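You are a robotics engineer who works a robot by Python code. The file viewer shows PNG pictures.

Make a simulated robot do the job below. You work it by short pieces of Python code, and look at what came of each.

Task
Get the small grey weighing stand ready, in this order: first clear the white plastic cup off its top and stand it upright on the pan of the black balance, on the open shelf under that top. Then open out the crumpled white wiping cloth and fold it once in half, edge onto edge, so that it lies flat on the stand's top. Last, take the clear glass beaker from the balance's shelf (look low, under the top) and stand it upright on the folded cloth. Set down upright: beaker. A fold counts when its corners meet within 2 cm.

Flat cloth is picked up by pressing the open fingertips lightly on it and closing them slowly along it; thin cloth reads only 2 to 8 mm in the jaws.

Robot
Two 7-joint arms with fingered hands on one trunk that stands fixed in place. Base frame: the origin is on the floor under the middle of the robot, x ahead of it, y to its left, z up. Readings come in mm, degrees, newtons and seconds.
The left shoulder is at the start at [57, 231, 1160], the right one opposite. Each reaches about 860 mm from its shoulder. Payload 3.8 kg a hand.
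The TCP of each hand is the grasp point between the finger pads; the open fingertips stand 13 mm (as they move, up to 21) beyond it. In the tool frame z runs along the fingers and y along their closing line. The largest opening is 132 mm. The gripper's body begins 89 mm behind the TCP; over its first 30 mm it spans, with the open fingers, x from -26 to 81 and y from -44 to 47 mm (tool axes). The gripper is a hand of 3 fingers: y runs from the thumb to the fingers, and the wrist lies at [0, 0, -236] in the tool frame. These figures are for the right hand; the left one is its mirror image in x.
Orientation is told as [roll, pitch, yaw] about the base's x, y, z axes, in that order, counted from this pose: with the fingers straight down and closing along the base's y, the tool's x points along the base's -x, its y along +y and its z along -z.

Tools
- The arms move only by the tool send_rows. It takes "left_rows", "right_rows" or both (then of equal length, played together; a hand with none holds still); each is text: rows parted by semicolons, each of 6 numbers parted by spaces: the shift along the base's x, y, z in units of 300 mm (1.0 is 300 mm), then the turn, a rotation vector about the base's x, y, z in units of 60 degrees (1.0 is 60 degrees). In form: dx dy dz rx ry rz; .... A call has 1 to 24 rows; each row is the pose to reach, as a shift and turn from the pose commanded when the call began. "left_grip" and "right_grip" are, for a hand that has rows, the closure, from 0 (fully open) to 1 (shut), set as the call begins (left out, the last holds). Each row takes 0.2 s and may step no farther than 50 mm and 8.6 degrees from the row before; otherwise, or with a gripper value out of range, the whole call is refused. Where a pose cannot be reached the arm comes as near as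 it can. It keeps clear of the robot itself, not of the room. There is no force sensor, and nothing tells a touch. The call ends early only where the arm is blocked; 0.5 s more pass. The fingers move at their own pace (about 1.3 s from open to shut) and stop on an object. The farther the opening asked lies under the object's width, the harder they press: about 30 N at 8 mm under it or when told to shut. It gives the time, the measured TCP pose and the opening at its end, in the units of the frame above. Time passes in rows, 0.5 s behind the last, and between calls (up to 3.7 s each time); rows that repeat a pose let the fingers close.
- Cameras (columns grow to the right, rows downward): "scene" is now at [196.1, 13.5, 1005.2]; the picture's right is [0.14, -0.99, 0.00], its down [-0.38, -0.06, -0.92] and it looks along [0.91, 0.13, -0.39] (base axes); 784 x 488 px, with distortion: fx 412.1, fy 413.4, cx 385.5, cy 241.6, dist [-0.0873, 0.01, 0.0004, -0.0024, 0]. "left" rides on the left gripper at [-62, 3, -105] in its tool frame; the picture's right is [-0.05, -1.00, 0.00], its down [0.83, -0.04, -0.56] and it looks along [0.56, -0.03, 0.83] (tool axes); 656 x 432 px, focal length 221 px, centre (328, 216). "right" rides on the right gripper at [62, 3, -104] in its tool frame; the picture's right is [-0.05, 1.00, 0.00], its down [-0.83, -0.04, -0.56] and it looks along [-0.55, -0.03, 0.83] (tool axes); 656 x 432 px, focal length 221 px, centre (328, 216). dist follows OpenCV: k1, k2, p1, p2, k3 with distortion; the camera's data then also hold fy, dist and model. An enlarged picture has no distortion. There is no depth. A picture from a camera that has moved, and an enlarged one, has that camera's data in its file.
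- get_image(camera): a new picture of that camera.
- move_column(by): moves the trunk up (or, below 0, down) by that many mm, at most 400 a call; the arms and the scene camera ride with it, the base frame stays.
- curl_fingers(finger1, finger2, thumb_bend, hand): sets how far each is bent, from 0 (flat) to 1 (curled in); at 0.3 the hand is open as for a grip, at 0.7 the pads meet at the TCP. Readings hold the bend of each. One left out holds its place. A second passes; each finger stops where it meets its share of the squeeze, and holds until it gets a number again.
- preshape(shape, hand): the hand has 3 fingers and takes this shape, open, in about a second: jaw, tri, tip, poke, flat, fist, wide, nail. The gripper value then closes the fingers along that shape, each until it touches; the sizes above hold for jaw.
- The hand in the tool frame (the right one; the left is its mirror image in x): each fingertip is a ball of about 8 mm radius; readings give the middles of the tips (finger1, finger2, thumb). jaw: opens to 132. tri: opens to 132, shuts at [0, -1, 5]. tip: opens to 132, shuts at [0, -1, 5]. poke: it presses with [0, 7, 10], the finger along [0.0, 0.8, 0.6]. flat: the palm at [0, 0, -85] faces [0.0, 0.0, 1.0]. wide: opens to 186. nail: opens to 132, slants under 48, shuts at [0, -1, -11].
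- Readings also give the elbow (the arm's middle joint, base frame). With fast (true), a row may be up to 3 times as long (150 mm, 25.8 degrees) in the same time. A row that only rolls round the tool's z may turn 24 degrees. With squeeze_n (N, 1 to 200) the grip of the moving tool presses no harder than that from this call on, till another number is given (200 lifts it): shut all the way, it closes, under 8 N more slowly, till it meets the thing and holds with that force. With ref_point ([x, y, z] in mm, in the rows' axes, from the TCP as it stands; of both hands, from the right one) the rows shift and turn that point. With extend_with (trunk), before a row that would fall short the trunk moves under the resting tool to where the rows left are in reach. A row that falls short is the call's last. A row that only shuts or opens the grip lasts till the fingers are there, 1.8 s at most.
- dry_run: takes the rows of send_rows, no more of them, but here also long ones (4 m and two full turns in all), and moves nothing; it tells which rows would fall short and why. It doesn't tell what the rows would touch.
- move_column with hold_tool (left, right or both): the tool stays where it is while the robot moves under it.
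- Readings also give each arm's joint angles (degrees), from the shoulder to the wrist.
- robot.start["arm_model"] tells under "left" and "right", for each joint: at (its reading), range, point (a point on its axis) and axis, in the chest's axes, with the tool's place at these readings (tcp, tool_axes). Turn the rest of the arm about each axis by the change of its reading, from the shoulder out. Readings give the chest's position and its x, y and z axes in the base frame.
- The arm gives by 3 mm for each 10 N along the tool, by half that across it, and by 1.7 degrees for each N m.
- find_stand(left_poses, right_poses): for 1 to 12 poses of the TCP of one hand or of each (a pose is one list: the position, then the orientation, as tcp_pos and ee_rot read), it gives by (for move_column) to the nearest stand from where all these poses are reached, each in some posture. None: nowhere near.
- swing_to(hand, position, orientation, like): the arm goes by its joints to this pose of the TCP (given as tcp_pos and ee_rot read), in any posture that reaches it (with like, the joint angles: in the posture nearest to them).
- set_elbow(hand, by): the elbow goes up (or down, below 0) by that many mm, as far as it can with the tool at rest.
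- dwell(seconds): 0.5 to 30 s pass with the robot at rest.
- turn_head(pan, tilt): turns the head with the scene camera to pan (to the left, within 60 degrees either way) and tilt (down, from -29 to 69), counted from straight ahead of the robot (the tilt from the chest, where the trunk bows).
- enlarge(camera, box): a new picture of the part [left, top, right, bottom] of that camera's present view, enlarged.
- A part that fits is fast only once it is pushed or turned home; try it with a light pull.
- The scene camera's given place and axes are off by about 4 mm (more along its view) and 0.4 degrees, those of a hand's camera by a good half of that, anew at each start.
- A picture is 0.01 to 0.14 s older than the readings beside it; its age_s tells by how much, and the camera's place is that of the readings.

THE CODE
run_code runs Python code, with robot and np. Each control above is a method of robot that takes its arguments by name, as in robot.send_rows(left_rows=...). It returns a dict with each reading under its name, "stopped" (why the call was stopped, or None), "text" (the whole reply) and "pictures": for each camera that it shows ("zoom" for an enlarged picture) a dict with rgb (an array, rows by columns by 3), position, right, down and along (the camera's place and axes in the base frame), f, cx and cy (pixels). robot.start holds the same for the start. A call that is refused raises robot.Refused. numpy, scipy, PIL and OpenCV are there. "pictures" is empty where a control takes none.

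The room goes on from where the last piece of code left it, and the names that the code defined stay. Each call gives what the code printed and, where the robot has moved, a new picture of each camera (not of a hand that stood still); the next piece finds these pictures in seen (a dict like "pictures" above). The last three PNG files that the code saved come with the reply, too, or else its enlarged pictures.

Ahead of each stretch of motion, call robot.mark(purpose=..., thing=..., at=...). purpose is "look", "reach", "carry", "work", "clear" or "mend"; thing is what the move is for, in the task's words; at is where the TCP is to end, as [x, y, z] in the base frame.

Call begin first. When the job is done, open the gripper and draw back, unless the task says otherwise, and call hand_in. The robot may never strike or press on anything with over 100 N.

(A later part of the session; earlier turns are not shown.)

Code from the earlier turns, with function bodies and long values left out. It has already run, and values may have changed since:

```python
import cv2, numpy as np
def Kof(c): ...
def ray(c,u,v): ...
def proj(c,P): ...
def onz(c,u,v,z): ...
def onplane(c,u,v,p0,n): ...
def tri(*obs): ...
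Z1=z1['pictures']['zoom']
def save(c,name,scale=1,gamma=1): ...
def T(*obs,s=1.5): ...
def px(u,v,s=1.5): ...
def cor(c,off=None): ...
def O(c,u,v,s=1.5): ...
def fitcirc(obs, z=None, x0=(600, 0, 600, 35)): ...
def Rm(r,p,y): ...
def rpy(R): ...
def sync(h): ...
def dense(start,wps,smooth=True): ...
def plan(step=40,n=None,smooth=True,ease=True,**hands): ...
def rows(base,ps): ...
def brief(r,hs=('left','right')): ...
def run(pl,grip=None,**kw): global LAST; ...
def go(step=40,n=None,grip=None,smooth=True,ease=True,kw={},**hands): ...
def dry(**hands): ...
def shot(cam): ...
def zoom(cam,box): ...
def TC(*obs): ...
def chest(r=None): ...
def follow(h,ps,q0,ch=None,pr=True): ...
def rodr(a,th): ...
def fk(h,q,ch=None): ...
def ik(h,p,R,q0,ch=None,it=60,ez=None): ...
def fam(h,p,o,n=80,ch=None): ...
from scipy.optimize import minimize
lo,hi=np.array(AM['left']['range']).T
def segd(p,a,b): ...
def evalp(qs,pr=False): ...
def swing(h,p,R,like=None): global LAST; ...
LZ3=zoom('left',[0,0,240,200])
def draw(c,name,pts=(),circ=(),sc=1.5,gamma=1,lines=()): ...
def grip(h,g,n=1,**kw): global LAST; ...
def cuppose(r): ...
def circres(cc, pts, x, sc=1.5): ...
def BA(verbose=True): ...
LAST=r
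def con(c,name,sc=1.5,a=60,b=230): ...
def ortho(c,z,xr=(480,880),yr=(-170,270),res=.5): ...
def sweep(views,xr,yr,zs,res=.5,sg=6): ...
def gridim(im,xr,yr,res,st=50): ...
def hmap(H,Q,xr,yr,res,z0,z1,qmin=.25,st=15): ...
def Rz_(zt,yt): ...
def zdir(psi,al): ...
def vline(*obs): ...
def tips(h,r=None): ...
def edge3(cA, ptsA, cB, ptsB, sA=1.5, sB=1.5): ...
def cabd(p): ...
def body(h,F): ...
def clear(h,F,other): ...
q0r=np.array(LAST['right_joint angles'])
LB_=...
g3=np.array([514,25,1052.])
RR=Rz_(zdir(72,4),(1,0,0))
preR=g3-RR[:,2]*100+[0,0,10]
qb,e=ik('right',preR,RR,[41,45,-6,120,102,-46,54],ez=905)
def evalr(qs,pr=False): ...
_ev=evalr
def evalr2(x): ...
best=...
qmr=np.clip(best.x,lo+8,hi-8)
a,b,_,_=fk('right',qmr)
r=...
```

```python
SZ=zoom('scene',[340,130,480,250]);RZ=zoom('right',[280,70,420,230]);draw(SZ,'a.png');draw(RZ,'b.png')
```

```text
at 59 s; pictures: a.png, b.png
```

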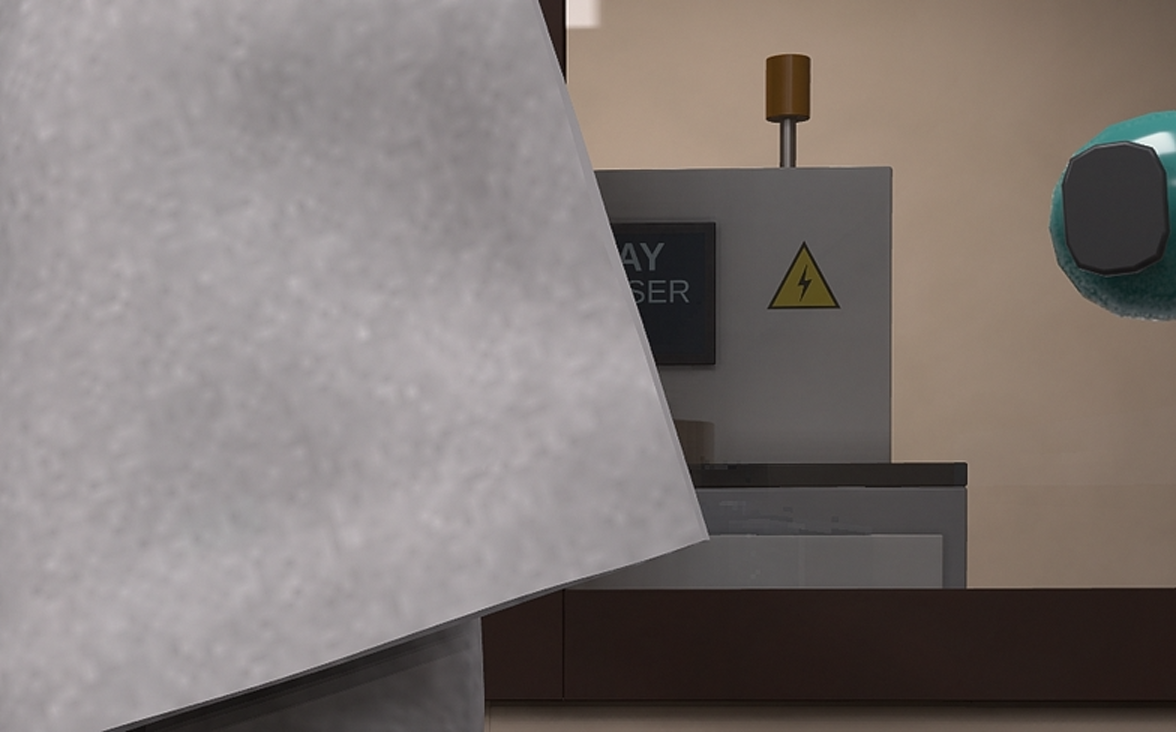

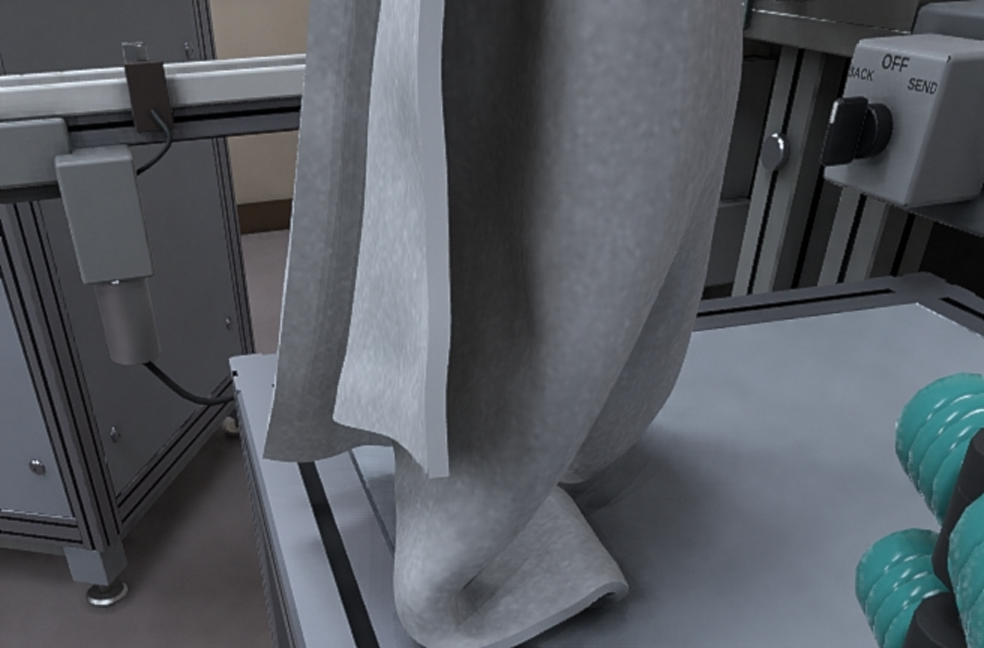

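```python
C3=TC(O(SZ,706,540),O(RZ,438,476));print(C3)
up=edge3(RZ,[(438,476),(439,350),(436,200),(430,50)],SZ,[(706,540),(655,380),(595,190),(535,0)]);print(up)
low=edge3(RZ,[(429,474),(412,452),(390,435),(338,420)],SZ,[(706,540),(560,584),(400,638),(110,730),(-200,830)]);print(low)
c3=C3[0];e1=(up[2]-up[0]);e1/=np.linalg.norm(e1);e2=low[2]-low[0];e2/=np.linalg.norm(e2);print(e1*100,e2*100)
RR2=Rz_(zdir(76,4),(1,0,0))
pin=c3+e1*24+e2*22;g3=pin-RR2[:,2]*5;print(pin,g3)
wp=[(g3-RR2[:,2]*50,RR2),(g3,RR2)]
pl=plan(step=22,right=wp);d=dry(right=pl['right']);qs=follow('right',pl['right'],LAST['right_joint angles'])
```

```text
(array([ 511.4,   -8.2, 1039. ]), [1.2, 1.2])
[[ 511.4   -8.2 1039. ]
 [ 514.7   -0.5 1062.6]
 [ 517.2    7.9 1089.7]
 [ 519.1   14.8 1112.4]]
[[ 509.6   -7.9 1039.3]
 [ 510.7    6.7 1035.9]
 [ 512.5   29.8 1028.3]
 [ 506.8   63.  1017.8]]
[10.8 30.1 94.7] [  7.4  95.7 -27.9]
[ 515.7   20.1 1055.6] [ 514.4   15.3 1056. ]
every row is in reach
right fingertips at the last pose, as now bent (base frame): [[587.0, 3.0, 1069.0], [587.0, 1.0, 1045.0], [443.0, 37.0, 1054.0]]
[ 488.9  -61.  1065.9] [ 17.   85.8 -90. ] err 0.0 q [ 51.  67. -27. 119. 128. -26.  38.] elb [ 220. -502. 1026.] wr [ 420. -286. 1082.]
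[ 497.4  -45.3 1061.6] [ 15.2  85.9 -90. ] err 0.0 q [ 54.  64. -30. 116. 127. -28.  38.] elb [ 237. -488. 1018.] wr [ 435. -273. 1078.]
[ 504.   -28.3 1058.9] [ 14.   85.9 -90. ] err 0.0 q [ 57.  61. -32. 113. 126. -28.  38.] elb [ 252. -475. 1014.] wr [ 447. -257. 1075.]
[ 509.3  -10.8 1057.1] [ 14.   85.9 -90. ] err 0.0 q [ 60.  59. -35. 112. 124. -26.  39.] elb [ 264. -465. 1015.] wr [ 452. -240. 1074.]
[ 513.2    7.1 1056.1] [ 14.   85.9 -90. ] err 0.0 q [ 63.  58. -39. 111. 121. -24.  42.] elb [ 277. -454. 1017.] wr [ 456. -222. 1073.]
[ 514.4   15.3 1056. ] [ 14.   85.9 -90. ] err 0.2 q [ 65.  57. -40. 111. 120. -23.  43.] elb [ 282. -450. 1019.] wr [ 457. -213. 1072.]
at 59 s; pictures: scene
```

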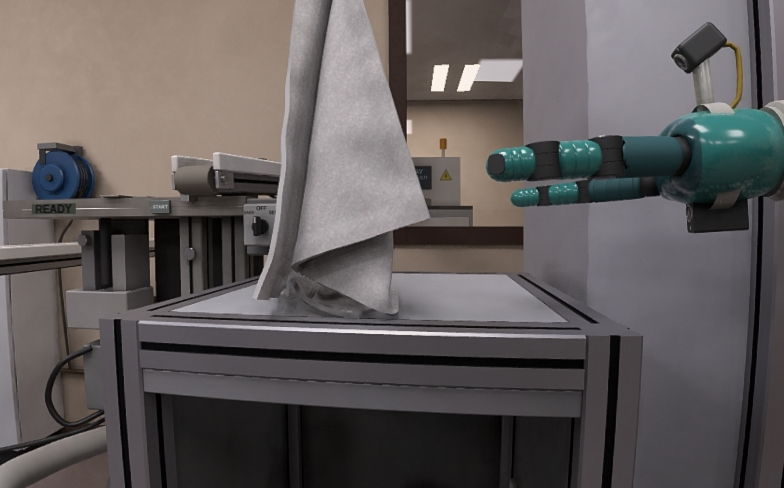

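```python
r=go(right=wp,step=18,grip={'right':0.76},kw={'squeeze_n':30})
SZ=zoom('scene',[340,130,520,270]);RZ=zoom('right',[220,90,440,290]);draw(SZ,'a.png');draw(RZ,'b.png')
```

```text
t 60.5 stopped None chest [21.7, 0.3, 1130.7]
right [514.4, 16.2, 1057.6] [17.9, 85.7, -86.0] w 39.4 elb [284.3, -449.3, 1022.6] q [64.9, 57.1, -40.8, 111.1, 119.9, -22.8, 42.6]
at 62 s; pictures: scene, right, a.png, b.png
```

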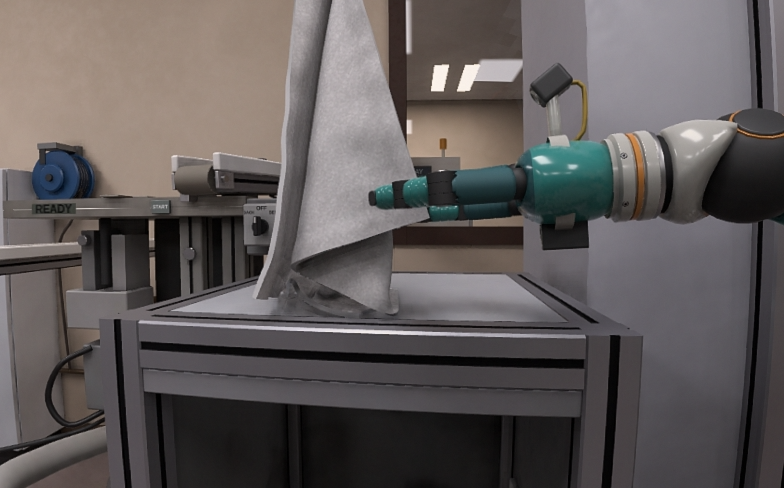

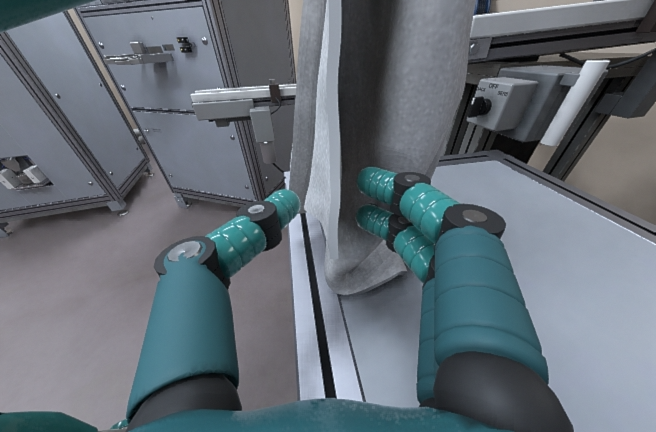

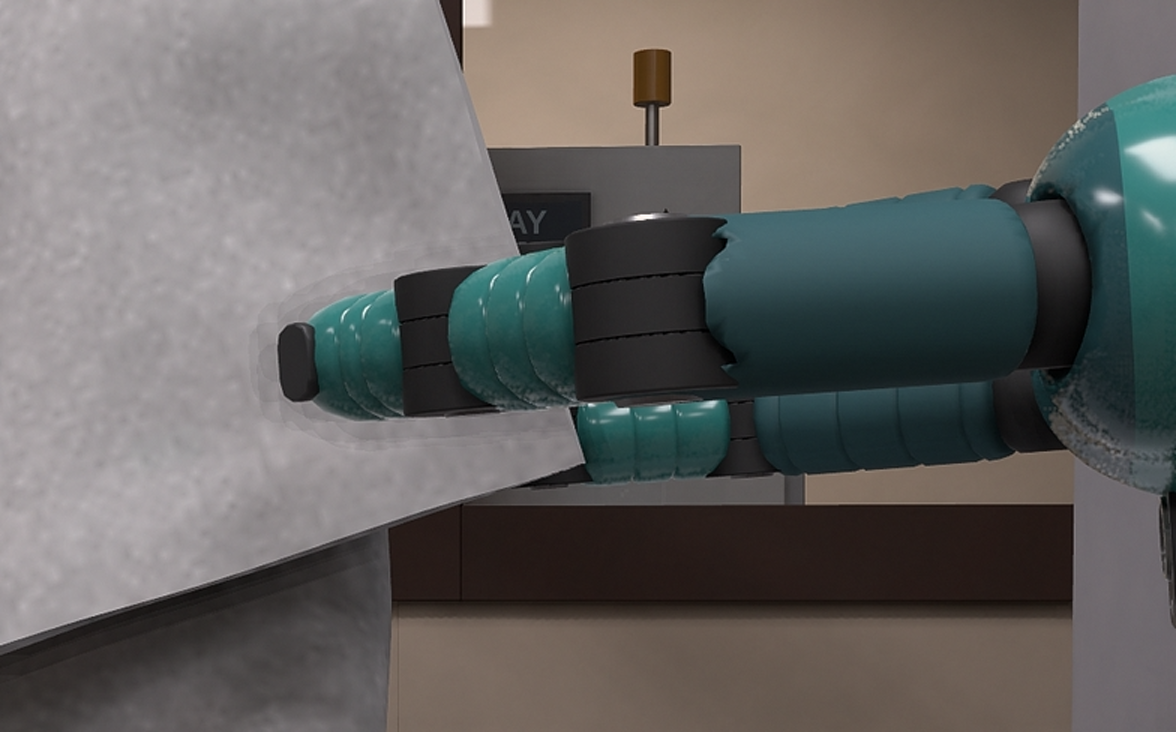

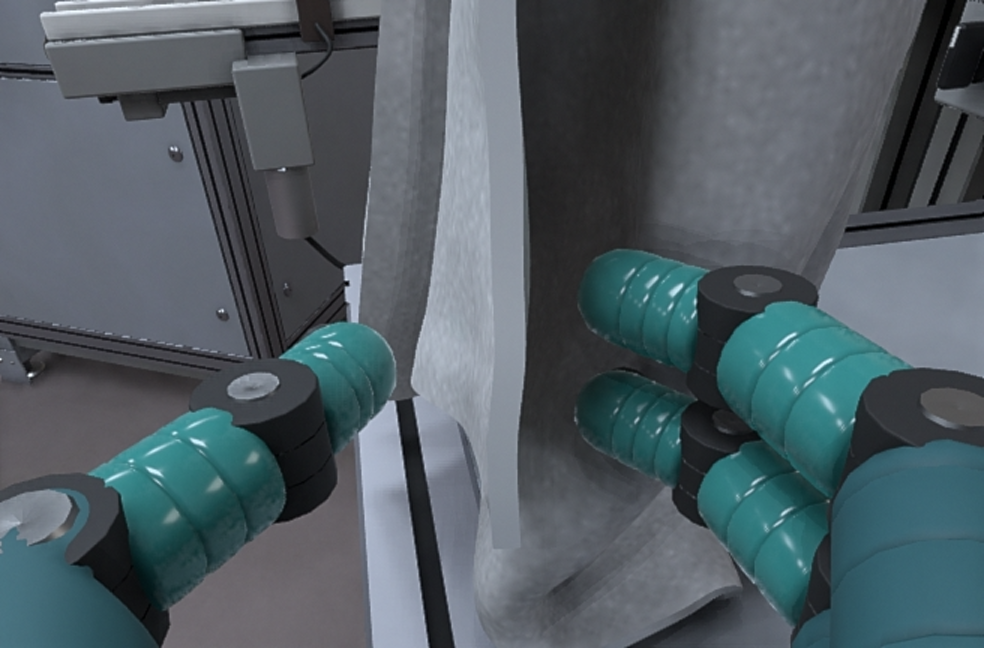

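```python
r=grip('right',1.0,squeeze_n=30)
RZ=zoom('right',[220,90,440,290]);draw(RZ,'b.png')
FO=np.array([486.1,54.8,960]);fa=np.array([.9977,-.068,0]);fb=np.array([.068,.9977,0])
def SP(a,b,h): return FO+a*fa+b*fb+[0,0,h]
def SC(P): d=np.array(P)-FO;return np.array([d@fa,d@fb,d[2]])
def HP(h,a,b,ht,psi,al,yh=(1,0,.2)):
    R=Rz_(zdir(psi,al),yh);return (SP(a,b,ht)-R[:,2]*5,R)   # pose whose pinch point is at a,b,ht
print('pinch dist',np.linalg.norm(tips('left').mean(0)-tips('right').mean(0)),SC(tips('left').mean(0)),SC(tips('right').mean(0)))
wl=[HP('left',20,75,345,-78,32),HP('left',-40,126,300,-62,38)]
wr=[HP('right',5,-95,230,68,28),HP('right',-40,-126,300,55,45)]
pl=plan(step=30,left=wl,right=wr)
print([round(np.linalg.norm((a[0]+5*a[1][:,2])-(b[0]+5*b[1][:,2]))) for a,b in zip(pl['left'],pl['right'])])
dl=[HP('left',90,126,235,-50,38),HP('left',220,126,130,-38,38),HP('left',335,126,38,-25,35)]
dr=[HP('right',90,-126,235,42,45),HP('right',220,-126,130,28,44),HP('right',335,-126,38,15,38)]
d=dry(left=pl['left']+dl,right=pl['right']+dr)
for h,w in(('left',dl),('right',dr)):
    qs=follow(h,pl[h][::3]+pl[h][-1:]+w,LAST[h+'_joint angles'])
    if h=='right': print([round(clear(h,fk(h,q),LB_)[0]) for q in qs])
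```

```text
t 63.0 stopped None chest [21.8, 0.3, 1130.6]
right [513.8, 15.6, 1057.1] [17.1, 85.7, -87.0] w 0.0 elb [281.6, -451.3, 1020.5] q [64.9, 57.2, -40.8, 111.1, 119.9, -22.8, 42.6]
[[12.2, 6.1, 6.8], [-12.3, 6.5, 7.1], [0.1, -10.4, 6.1]]
pinch dist 258.7938649297232 [ 82.4  30.7 342.9] [ 32.2 -30.8  96.6]
[249, 233, 221, 214, 211, 212, 215, 222, 232, 245, 252]
every row is in reach
left fingertips at the last pose, as now bent (base frame): [[831.0, 148.0, 1005.0], [833.0, 170.0, 996.0], [825.0, 156.0, 994.0]]
right fingertips at the last pose, as now bent (base frame): [[817.0, -83.0, 1004.0], [818.0, -106.0, 998.0], [806.0, -92.0, 990.0]]
[ 562.5   90.6 1305.9] [  29.4  -58.9 -123.7] err 0.0 q [113.  58. -43.  59. 135. -87.  29.] elb [ 340.  385. 1233.] wr [ 564.  302. 1412.]
[ 525.9  119.2 1307.6] [  25.2  -56.  -111.4] err 0.0 q [111.  70. -43.  77. 134. -81.  42.] elb [ 301.  439. 1235.] wr [ 497.  321. 1427.]
[ 489.1  151.4 1300.3] [  26.   -51.  -104.7] err 0.1 q [110.  81. -42.  91. 131. -77.  50.] elb [ 254.  481. 1240.] wr [ 431.  337. 1434.]
[ 457.2  182.3 1268.5] [  29.5  -45.5 -101.8] err 0.1 q [105.  93. -40. 105. 130. -72.  52.] elb [ 196.  516. 1239.] wr [ 373.  350. 1413.]
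[ 452.9  186.7 1263.1] [  30.   -44.7 -101.4] err 0.0 q [104.  95. -40. 107. 130. -71.  52.] elb [ 186.  520. 1239.] wr [ 366.  351. 1409.]
[ 581.9  177.4 1198.1] [ 36.9 -39.7 -99.6] err 0.0 q [101.  82. -48.  98. 110. -63.  49.] elb [ 254.  490. 1213.] wr [ 462.  320. 1344.]
[ 711.1  168.  1093.1] [ 42.7 -33.  -97.5] err 0.0 q [ 98.  66. -57.  81.  92. -51.  44.] elb [ 318.  438. 1169.] wr [ 564.  283. 1239.]
[ 825.2  159.5 1000.9] [ 50.5 -25.5 -95.5] err 0.2 q [ 97.  46. -63.  52.  81. -38.  34.] elb [ 371.  348. 1123.] wr [ 650.  241. 1136.]
[ 513.3    8.2 1071.2] [ 22.9  83.  -81.3] err 0.0 q [ 68.  61. -42. 113. 119. -23.  46.] elb [ 284. -459. 1046.] wr [ 455. -219. 1098.]
[ 499.8  -23.4 1141.9] [ 31.8  67.8 -73.8] err 0.0 q [ 87.  75. -48. 117. 115. -32.  61.] elb [ 275. -483. 1152.] wr [ 432. -237. 1218.]
[ 478.1  -48.9 1203.7] [ 32.6  52.8 -74.7] err 0.0 q [104.  80. -49. 116. 113. -49.  68.] elb [ 263. -481. 1218.] wr [ 397. -236. 1324.]
[ 442.   -68.6 1256.4] [ 29.3  38.2 -80.9] err 0.0 q [121.  78. -50. 113. 113. -71.  76.] elb [ 262. -459. 1272.] wr [ 348. -213. 1418.]
[ 435.6  -71.1 1263.5] [ 29.   36.  -81.6] err 0.0 q [124.  77. -51. 112. 113. -75.  77.] elb [ 262. -454. 1280.] wr [ 340. -208. 1431.]
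[ 564.7  -79.4 1198.5] [ 35.2  30.1 -83.4] err 0.0 q [117.  70. -59. 102.  96. -69.  69.] elb [ 302. -430. 1251.] wr [ 440. -191. 1366.]
[ 693.9  -87.6 1093.5] [ 41.4  22.3 -85.3] err 0.0 q [110.  58. -68.  86.  78. -58.  62.] elb [ 347. -386. 1204.] wr [ 544. -167. 1258.]
[ 808.   -94.7 1001.1] [ 50.4  14.9 -87. ] err 0.1 q [105.  42. -75.  59.  63. -44.  57.] elb [ 382. -313. 1149.] wr [ 628. -143. 1146.]
[88, 97, 129, 182, 186, 114, 47, 37]
at 63 s; pictures: scene, right, b.png
```

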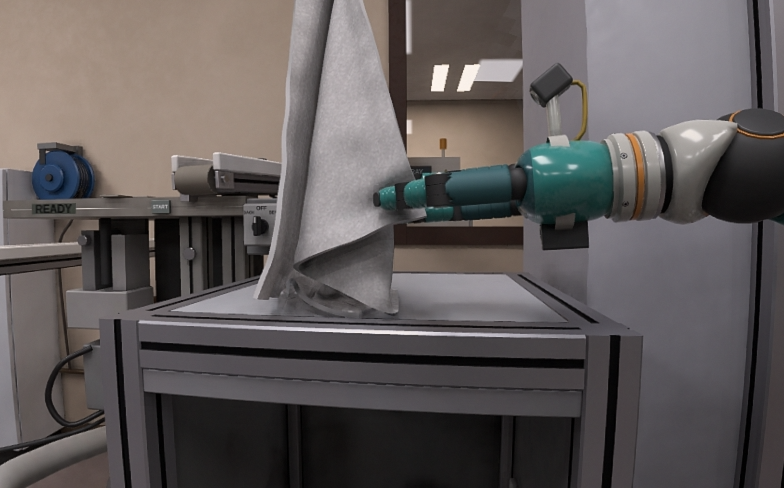

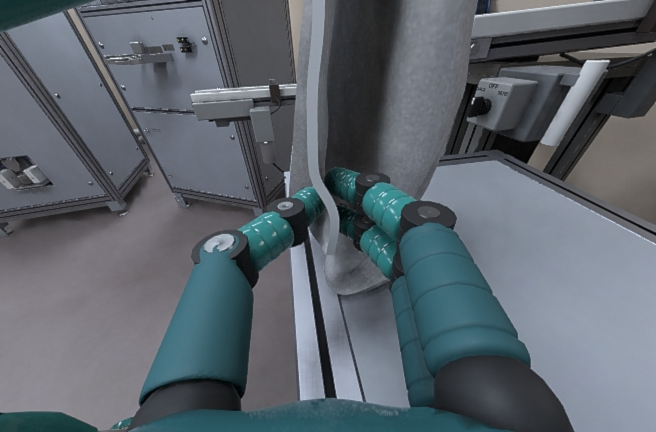

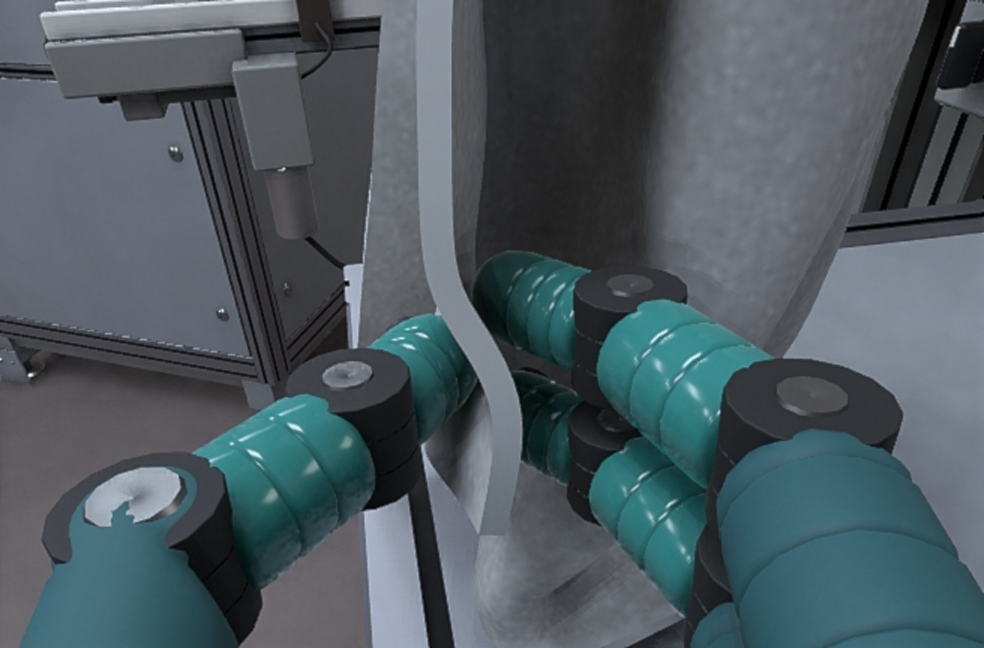

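```python
robot.mark(purpose='work',thing='white wiping cloth, open out',at=pl['right'][-1][0].tolist())
r=run(pl);print(r['left_fingertips'],r['right_fingertips'])
```

```text
t 65.8 stopped None chest [21.3, -0.1, 1133.5]
left [453.4, 185.9, 1263.0] [29.7, -44.7, -101.2] w 0.2 elb [185.6, 521.1, 1237.7] q [103.4, 94.8, -39.6, 107.0, 130.3, -70.9, 51.9]
right [436.3, -71.9, 1262.1] [29.2, 36.2, -81.5] w 0.0 elb [268.1, -452.9, 1272.7] q [121.2, 76.2, -47.5, 112.8, 111.8, -75.9, 77.9]
[[-12.6, 3.9, 5.8], [12.1, 3.6, 6.4], [0.4, -5.9, 4.4]] [[11.7, 4.3, 6.0], [-11.5, 1.5, 5.6], [-0.5, -7.2, 3.7]]
at 66 s; pictures: scene, right, left
```

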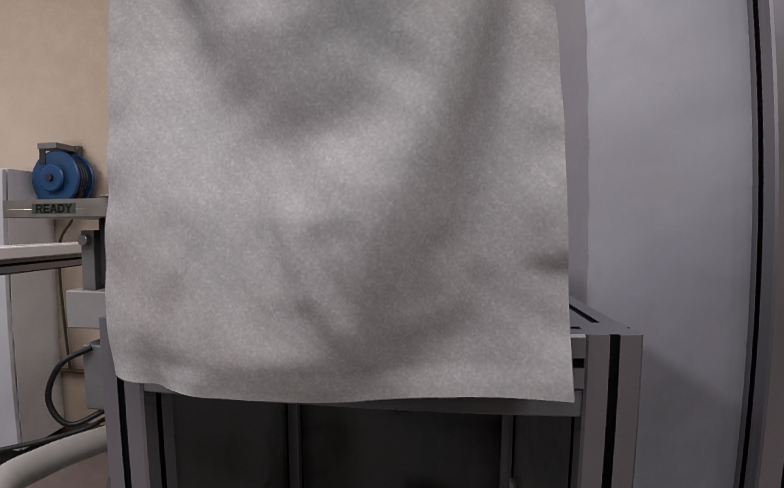

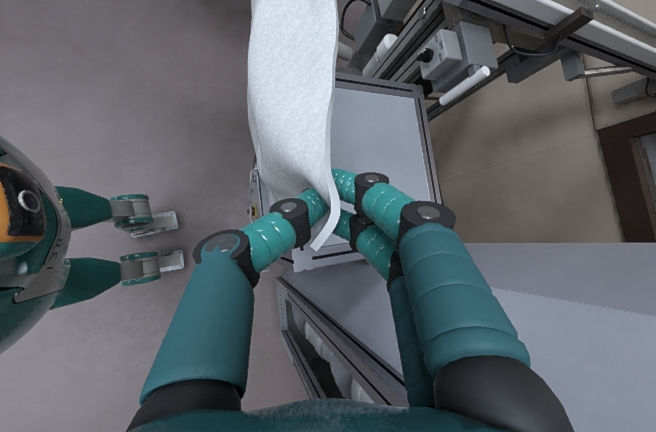

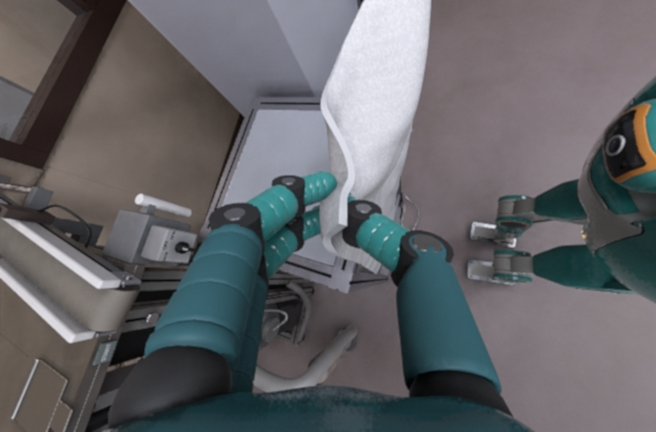

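```python
S10=shot('scene')
print([SC(onplane(cor(S10),u,v,SP(-38,0,0),fa)) for u,v in[(115,376),(574,402)]])
dl=[HP('left',90,129,235,-50,38),HP('left',220,129,128,-38,38),HP('left',330,129,38,-25,36)]
dr=[HP('right',90,-129,235,40,45),HP('right',220,-129,128,25,44),HP('right',330,-129,38,13,39)]
pl=plan(step=24,left=dl,right=dr);print(len(pl['left']))
qs=follow('right',pl['right'],LAST['right_joint angles'],pr=False);print([round(clear('right',fk('right',q),LB_)[0]) for q in qs])
d=dry(left=pl['left'][:24],right=pl['right'][:24])
if 'every row' in d['text']:
    robot.mark(purpose='work',thing='white wiping cloth, lay out flat',at=dr[-1][0].tolist())
    r=run(pl);print(r['left_fingertips'],r['right_fingertips'])
    S11=shot('scene');SZ=zoom('scene',[120,170,620,350]);draw(SZ,'a.png')
```

```text
[array([-38. , 162. , -33.3]), array([ -38. , -150.8,  -33.5])]
20
[178, 166, 153, 142, 130, 119, 108, 97, 87, 78, 68, 59, 50, 43, 39, 38, 39, 39, 41, 41]
every row is in reach
left fingertips at the last pose, as now bent (base frame): [[826.0, 151.0, 1005.0], [829.0, 173.0, 995.0], [820.0, 160.0, 994.0]]
right fingertips at the last pose, as now bent (base frame): [[810.0, -85.0, 1004.0], [808.0, -108.0, 997.0], [801.0, -96.0, 993.0]]
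t 76.6 stopped None chest [21.0, -0.1, 1133.8]
left [820.3, 161.3, 1001.3] [49.6, -24.8, -95.5] w 0.2 elb [369.0, 350.8, 1126.9] q [97.2, 46.7, -63.1, 53.3, 81.6, -39.5, 34.1]
right [802.2, -97.9, 1000.7] [50.0, 12.7, -87.5] w 0.0 elb [380.5, -316.5, 1148.6] q [104.3, 41.9, -74.2, 61.2, 60.9, -46.4, 57.9]
[[-12.6, 3.9, 5.8], [12.2, 5.6, 5.5], [-0.1, -6.6, 4.3]] [[11.7, 4.3, 6.0], [-11.5, 1.5, 5.6], [-0.5, -7.2, 3.7]]
at 78 s; pictures: scene, right, left, a.png
```

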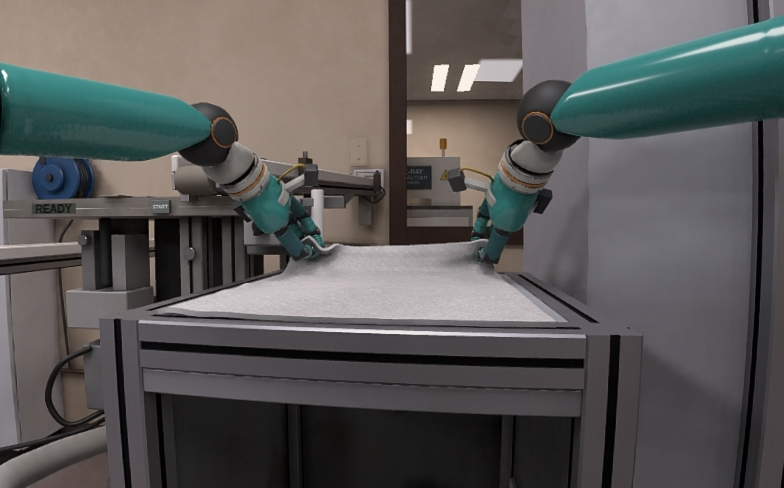

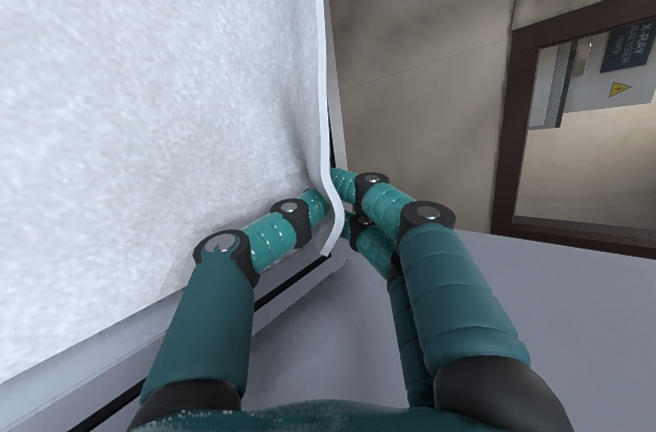

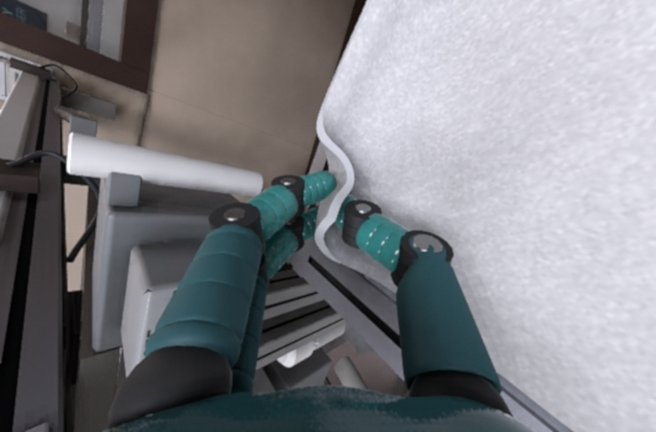

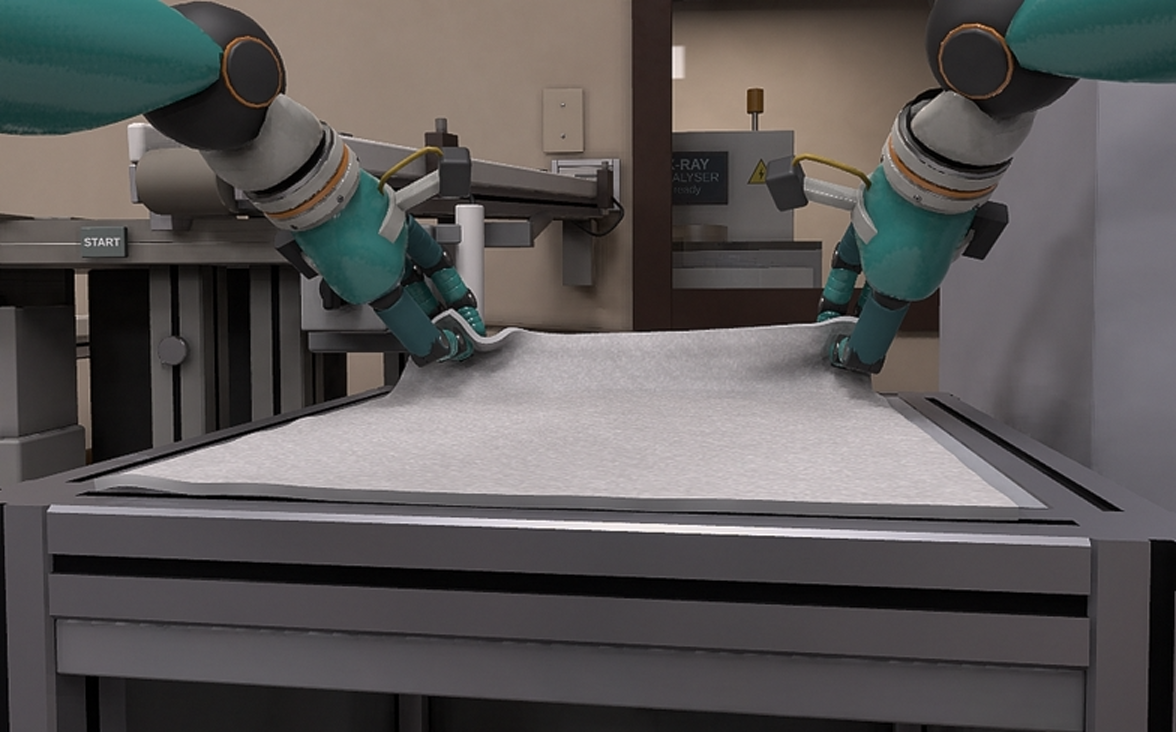

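```python
SZa=zoom('scene',[135,285,235,340]);SZb=zoom('scene',[500,290,600,345]);SZc=zoom('scene',[270,210,510,290])
draw(SZa,'a.png',pts=[SP(40,169,0),SP(0,169,0),SP(20,169,0)]);draw(SZb,'b.png',pts=[SP(40,-169,0),SP(0,-169,0),SP(20,-169,0)]);draw(SZc,'c.png')
```

```text
at 84 s; pictures: a.png, b.png, c.png
```

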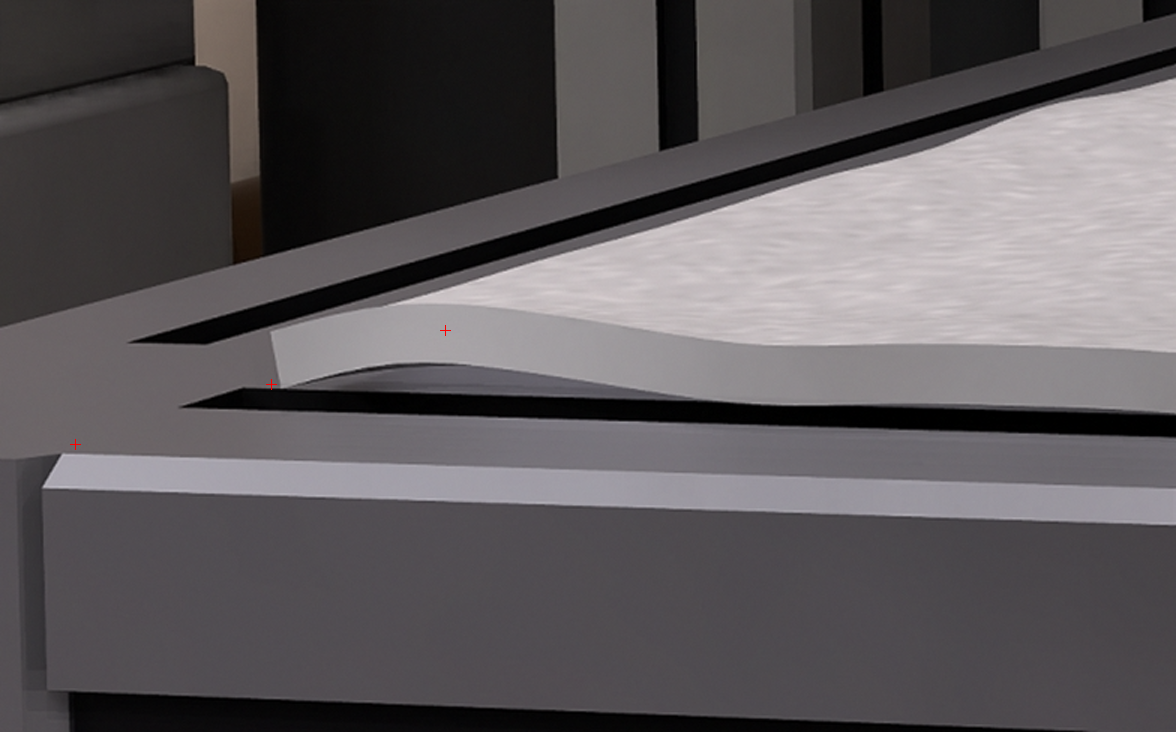

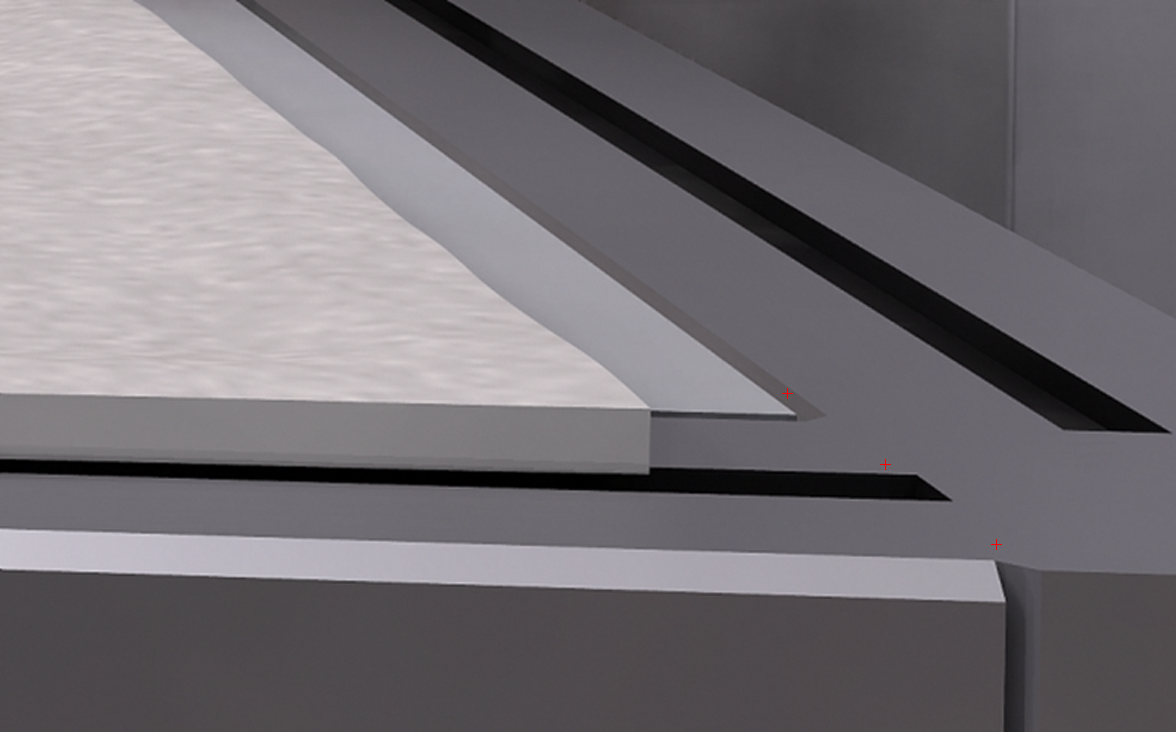

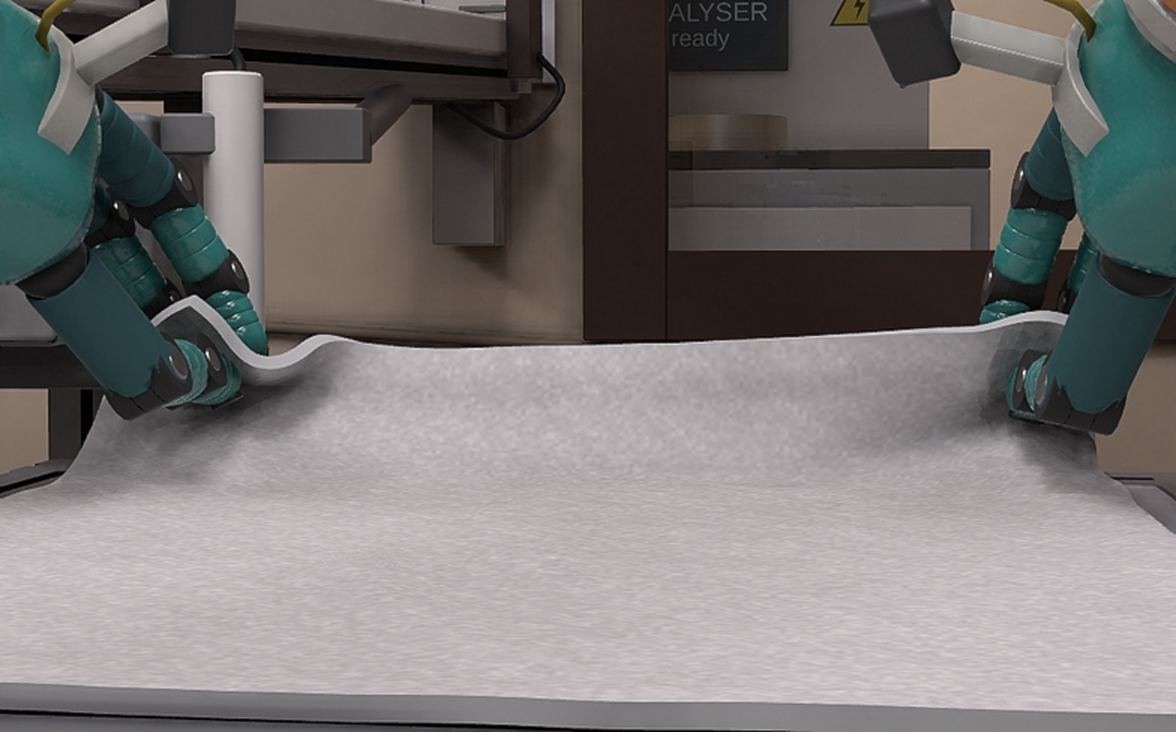

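```python
print('box top front R',SC(TC(O(LZ3,251,294),O(Z1,294,232,2))[0]),'bottom front R',SC(TC(O(LZ3,405,432),O(Z1,340,440,2))[0]))
print('knob',SC(TC(O(LZ3,205,425),O(Z1,186,312,2))[0]))
print('free corners',SC(onz(cor(SZa),*px(280,387),959)),SC(onz(cor(SZb),*px(650,473),959)), 'ref',SC(onz(cor(SZa),*px(243,389),959)),SC(onz(cor(SZb),*px(918,475),959)),SC(onz(cor(SZb),*px(825,417),959)))
eL=HP('left',345,129,23,-23,33);eR=HP('right',345,-129,23,12,37)
for nm,t in dict(f2tip=(12,6,6),f2dist=(20,32,-12),f2mid=(22,50,-42),th_mid=(0,-50,-42),th_dist=(0,-32,-12),body=(28,30,-100),brk=(50,0,-115)).items(): print(nm,SC(eL[0]+eL[1]@np.array(t,float)))
d=dry(left=[eL],right=[eR])
```

```text
box top front R [352.9 190.5 112. ] bottom front R [350.2 181.7  46.7]
knob [321.  220.5  85.6]
free corners [ 23.2 170.7  -1. ] [  19.8 -154.4   -1. ] ref [ 22.2 173.   -1. ] [  21.4 -171.5   -1. ] [  37.5 -170.7   -1. ]
f2tip [349.7 141.5  21.7]
f2dist [351.5 162.1  47. ]
f2mid [338.7 178.   75.5]
th_mid [277.3 125.8  12.4]
th_dist [312.  123.3   9.1]
body [280.7 192.9  90.1]
brk [251.1 207.2  67.2]
every row is in reach
left fingertips at the last pose, as now bent (base frame): [[841.0, 150.0, 991.0], [844.0, 172.0, 981.0], [835.0, 159.0, 979.0]]
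right fingertips at the last pose, as now bent (base frame): [[825.0, -86.0, 989.0], [823.0, -109.0, 982.0], [816.0, -97.0, 978.0]]
at 89 s; pictures: scene
```

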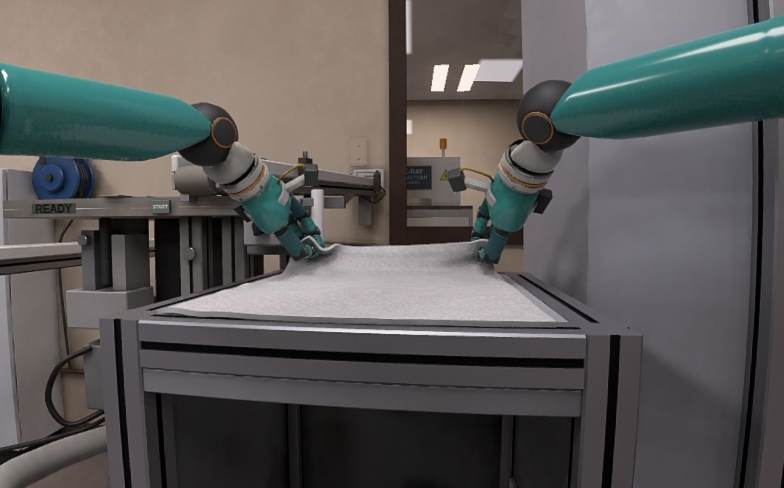

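```python
eL=HP('left',339,123,28,-23,34);eR=HP('right',341,-137,28,11,38)
r=go(left=[eL],right=[eR],n=2)
SZa=zoom('scene',[135,285,235,340]);SZb=zoom('scene',[500,290,600,345]);SZc=zoom('scene',[270,210,510,290])
draw(SZa,'a.png');draw(SZb,'b.png');draw(SZc,'c.png')
```

```text
t 93.8 stopped None chest [21.0, 0.2, 1133.7]
left [828.6, 155.0, 991.3] [52.4, -24.5, -95.5] w 0.2 elb [367.4, 344.5, 1116.2] q [96.4, 45.1, -64.2, 52.8, 77.1, -35.5, 37.9]
right [813.0, -105.8, 991.4] [51.1, 11.1, -87.6] w 0.0 elb [382.9, -310.5, 1146.1] q [103.7, 40.5, -74.8, 58.0, 59.4, -44.9, 56.7]
at 96 s; pictures: scene, right, left, a.png, b.png, c.png
```

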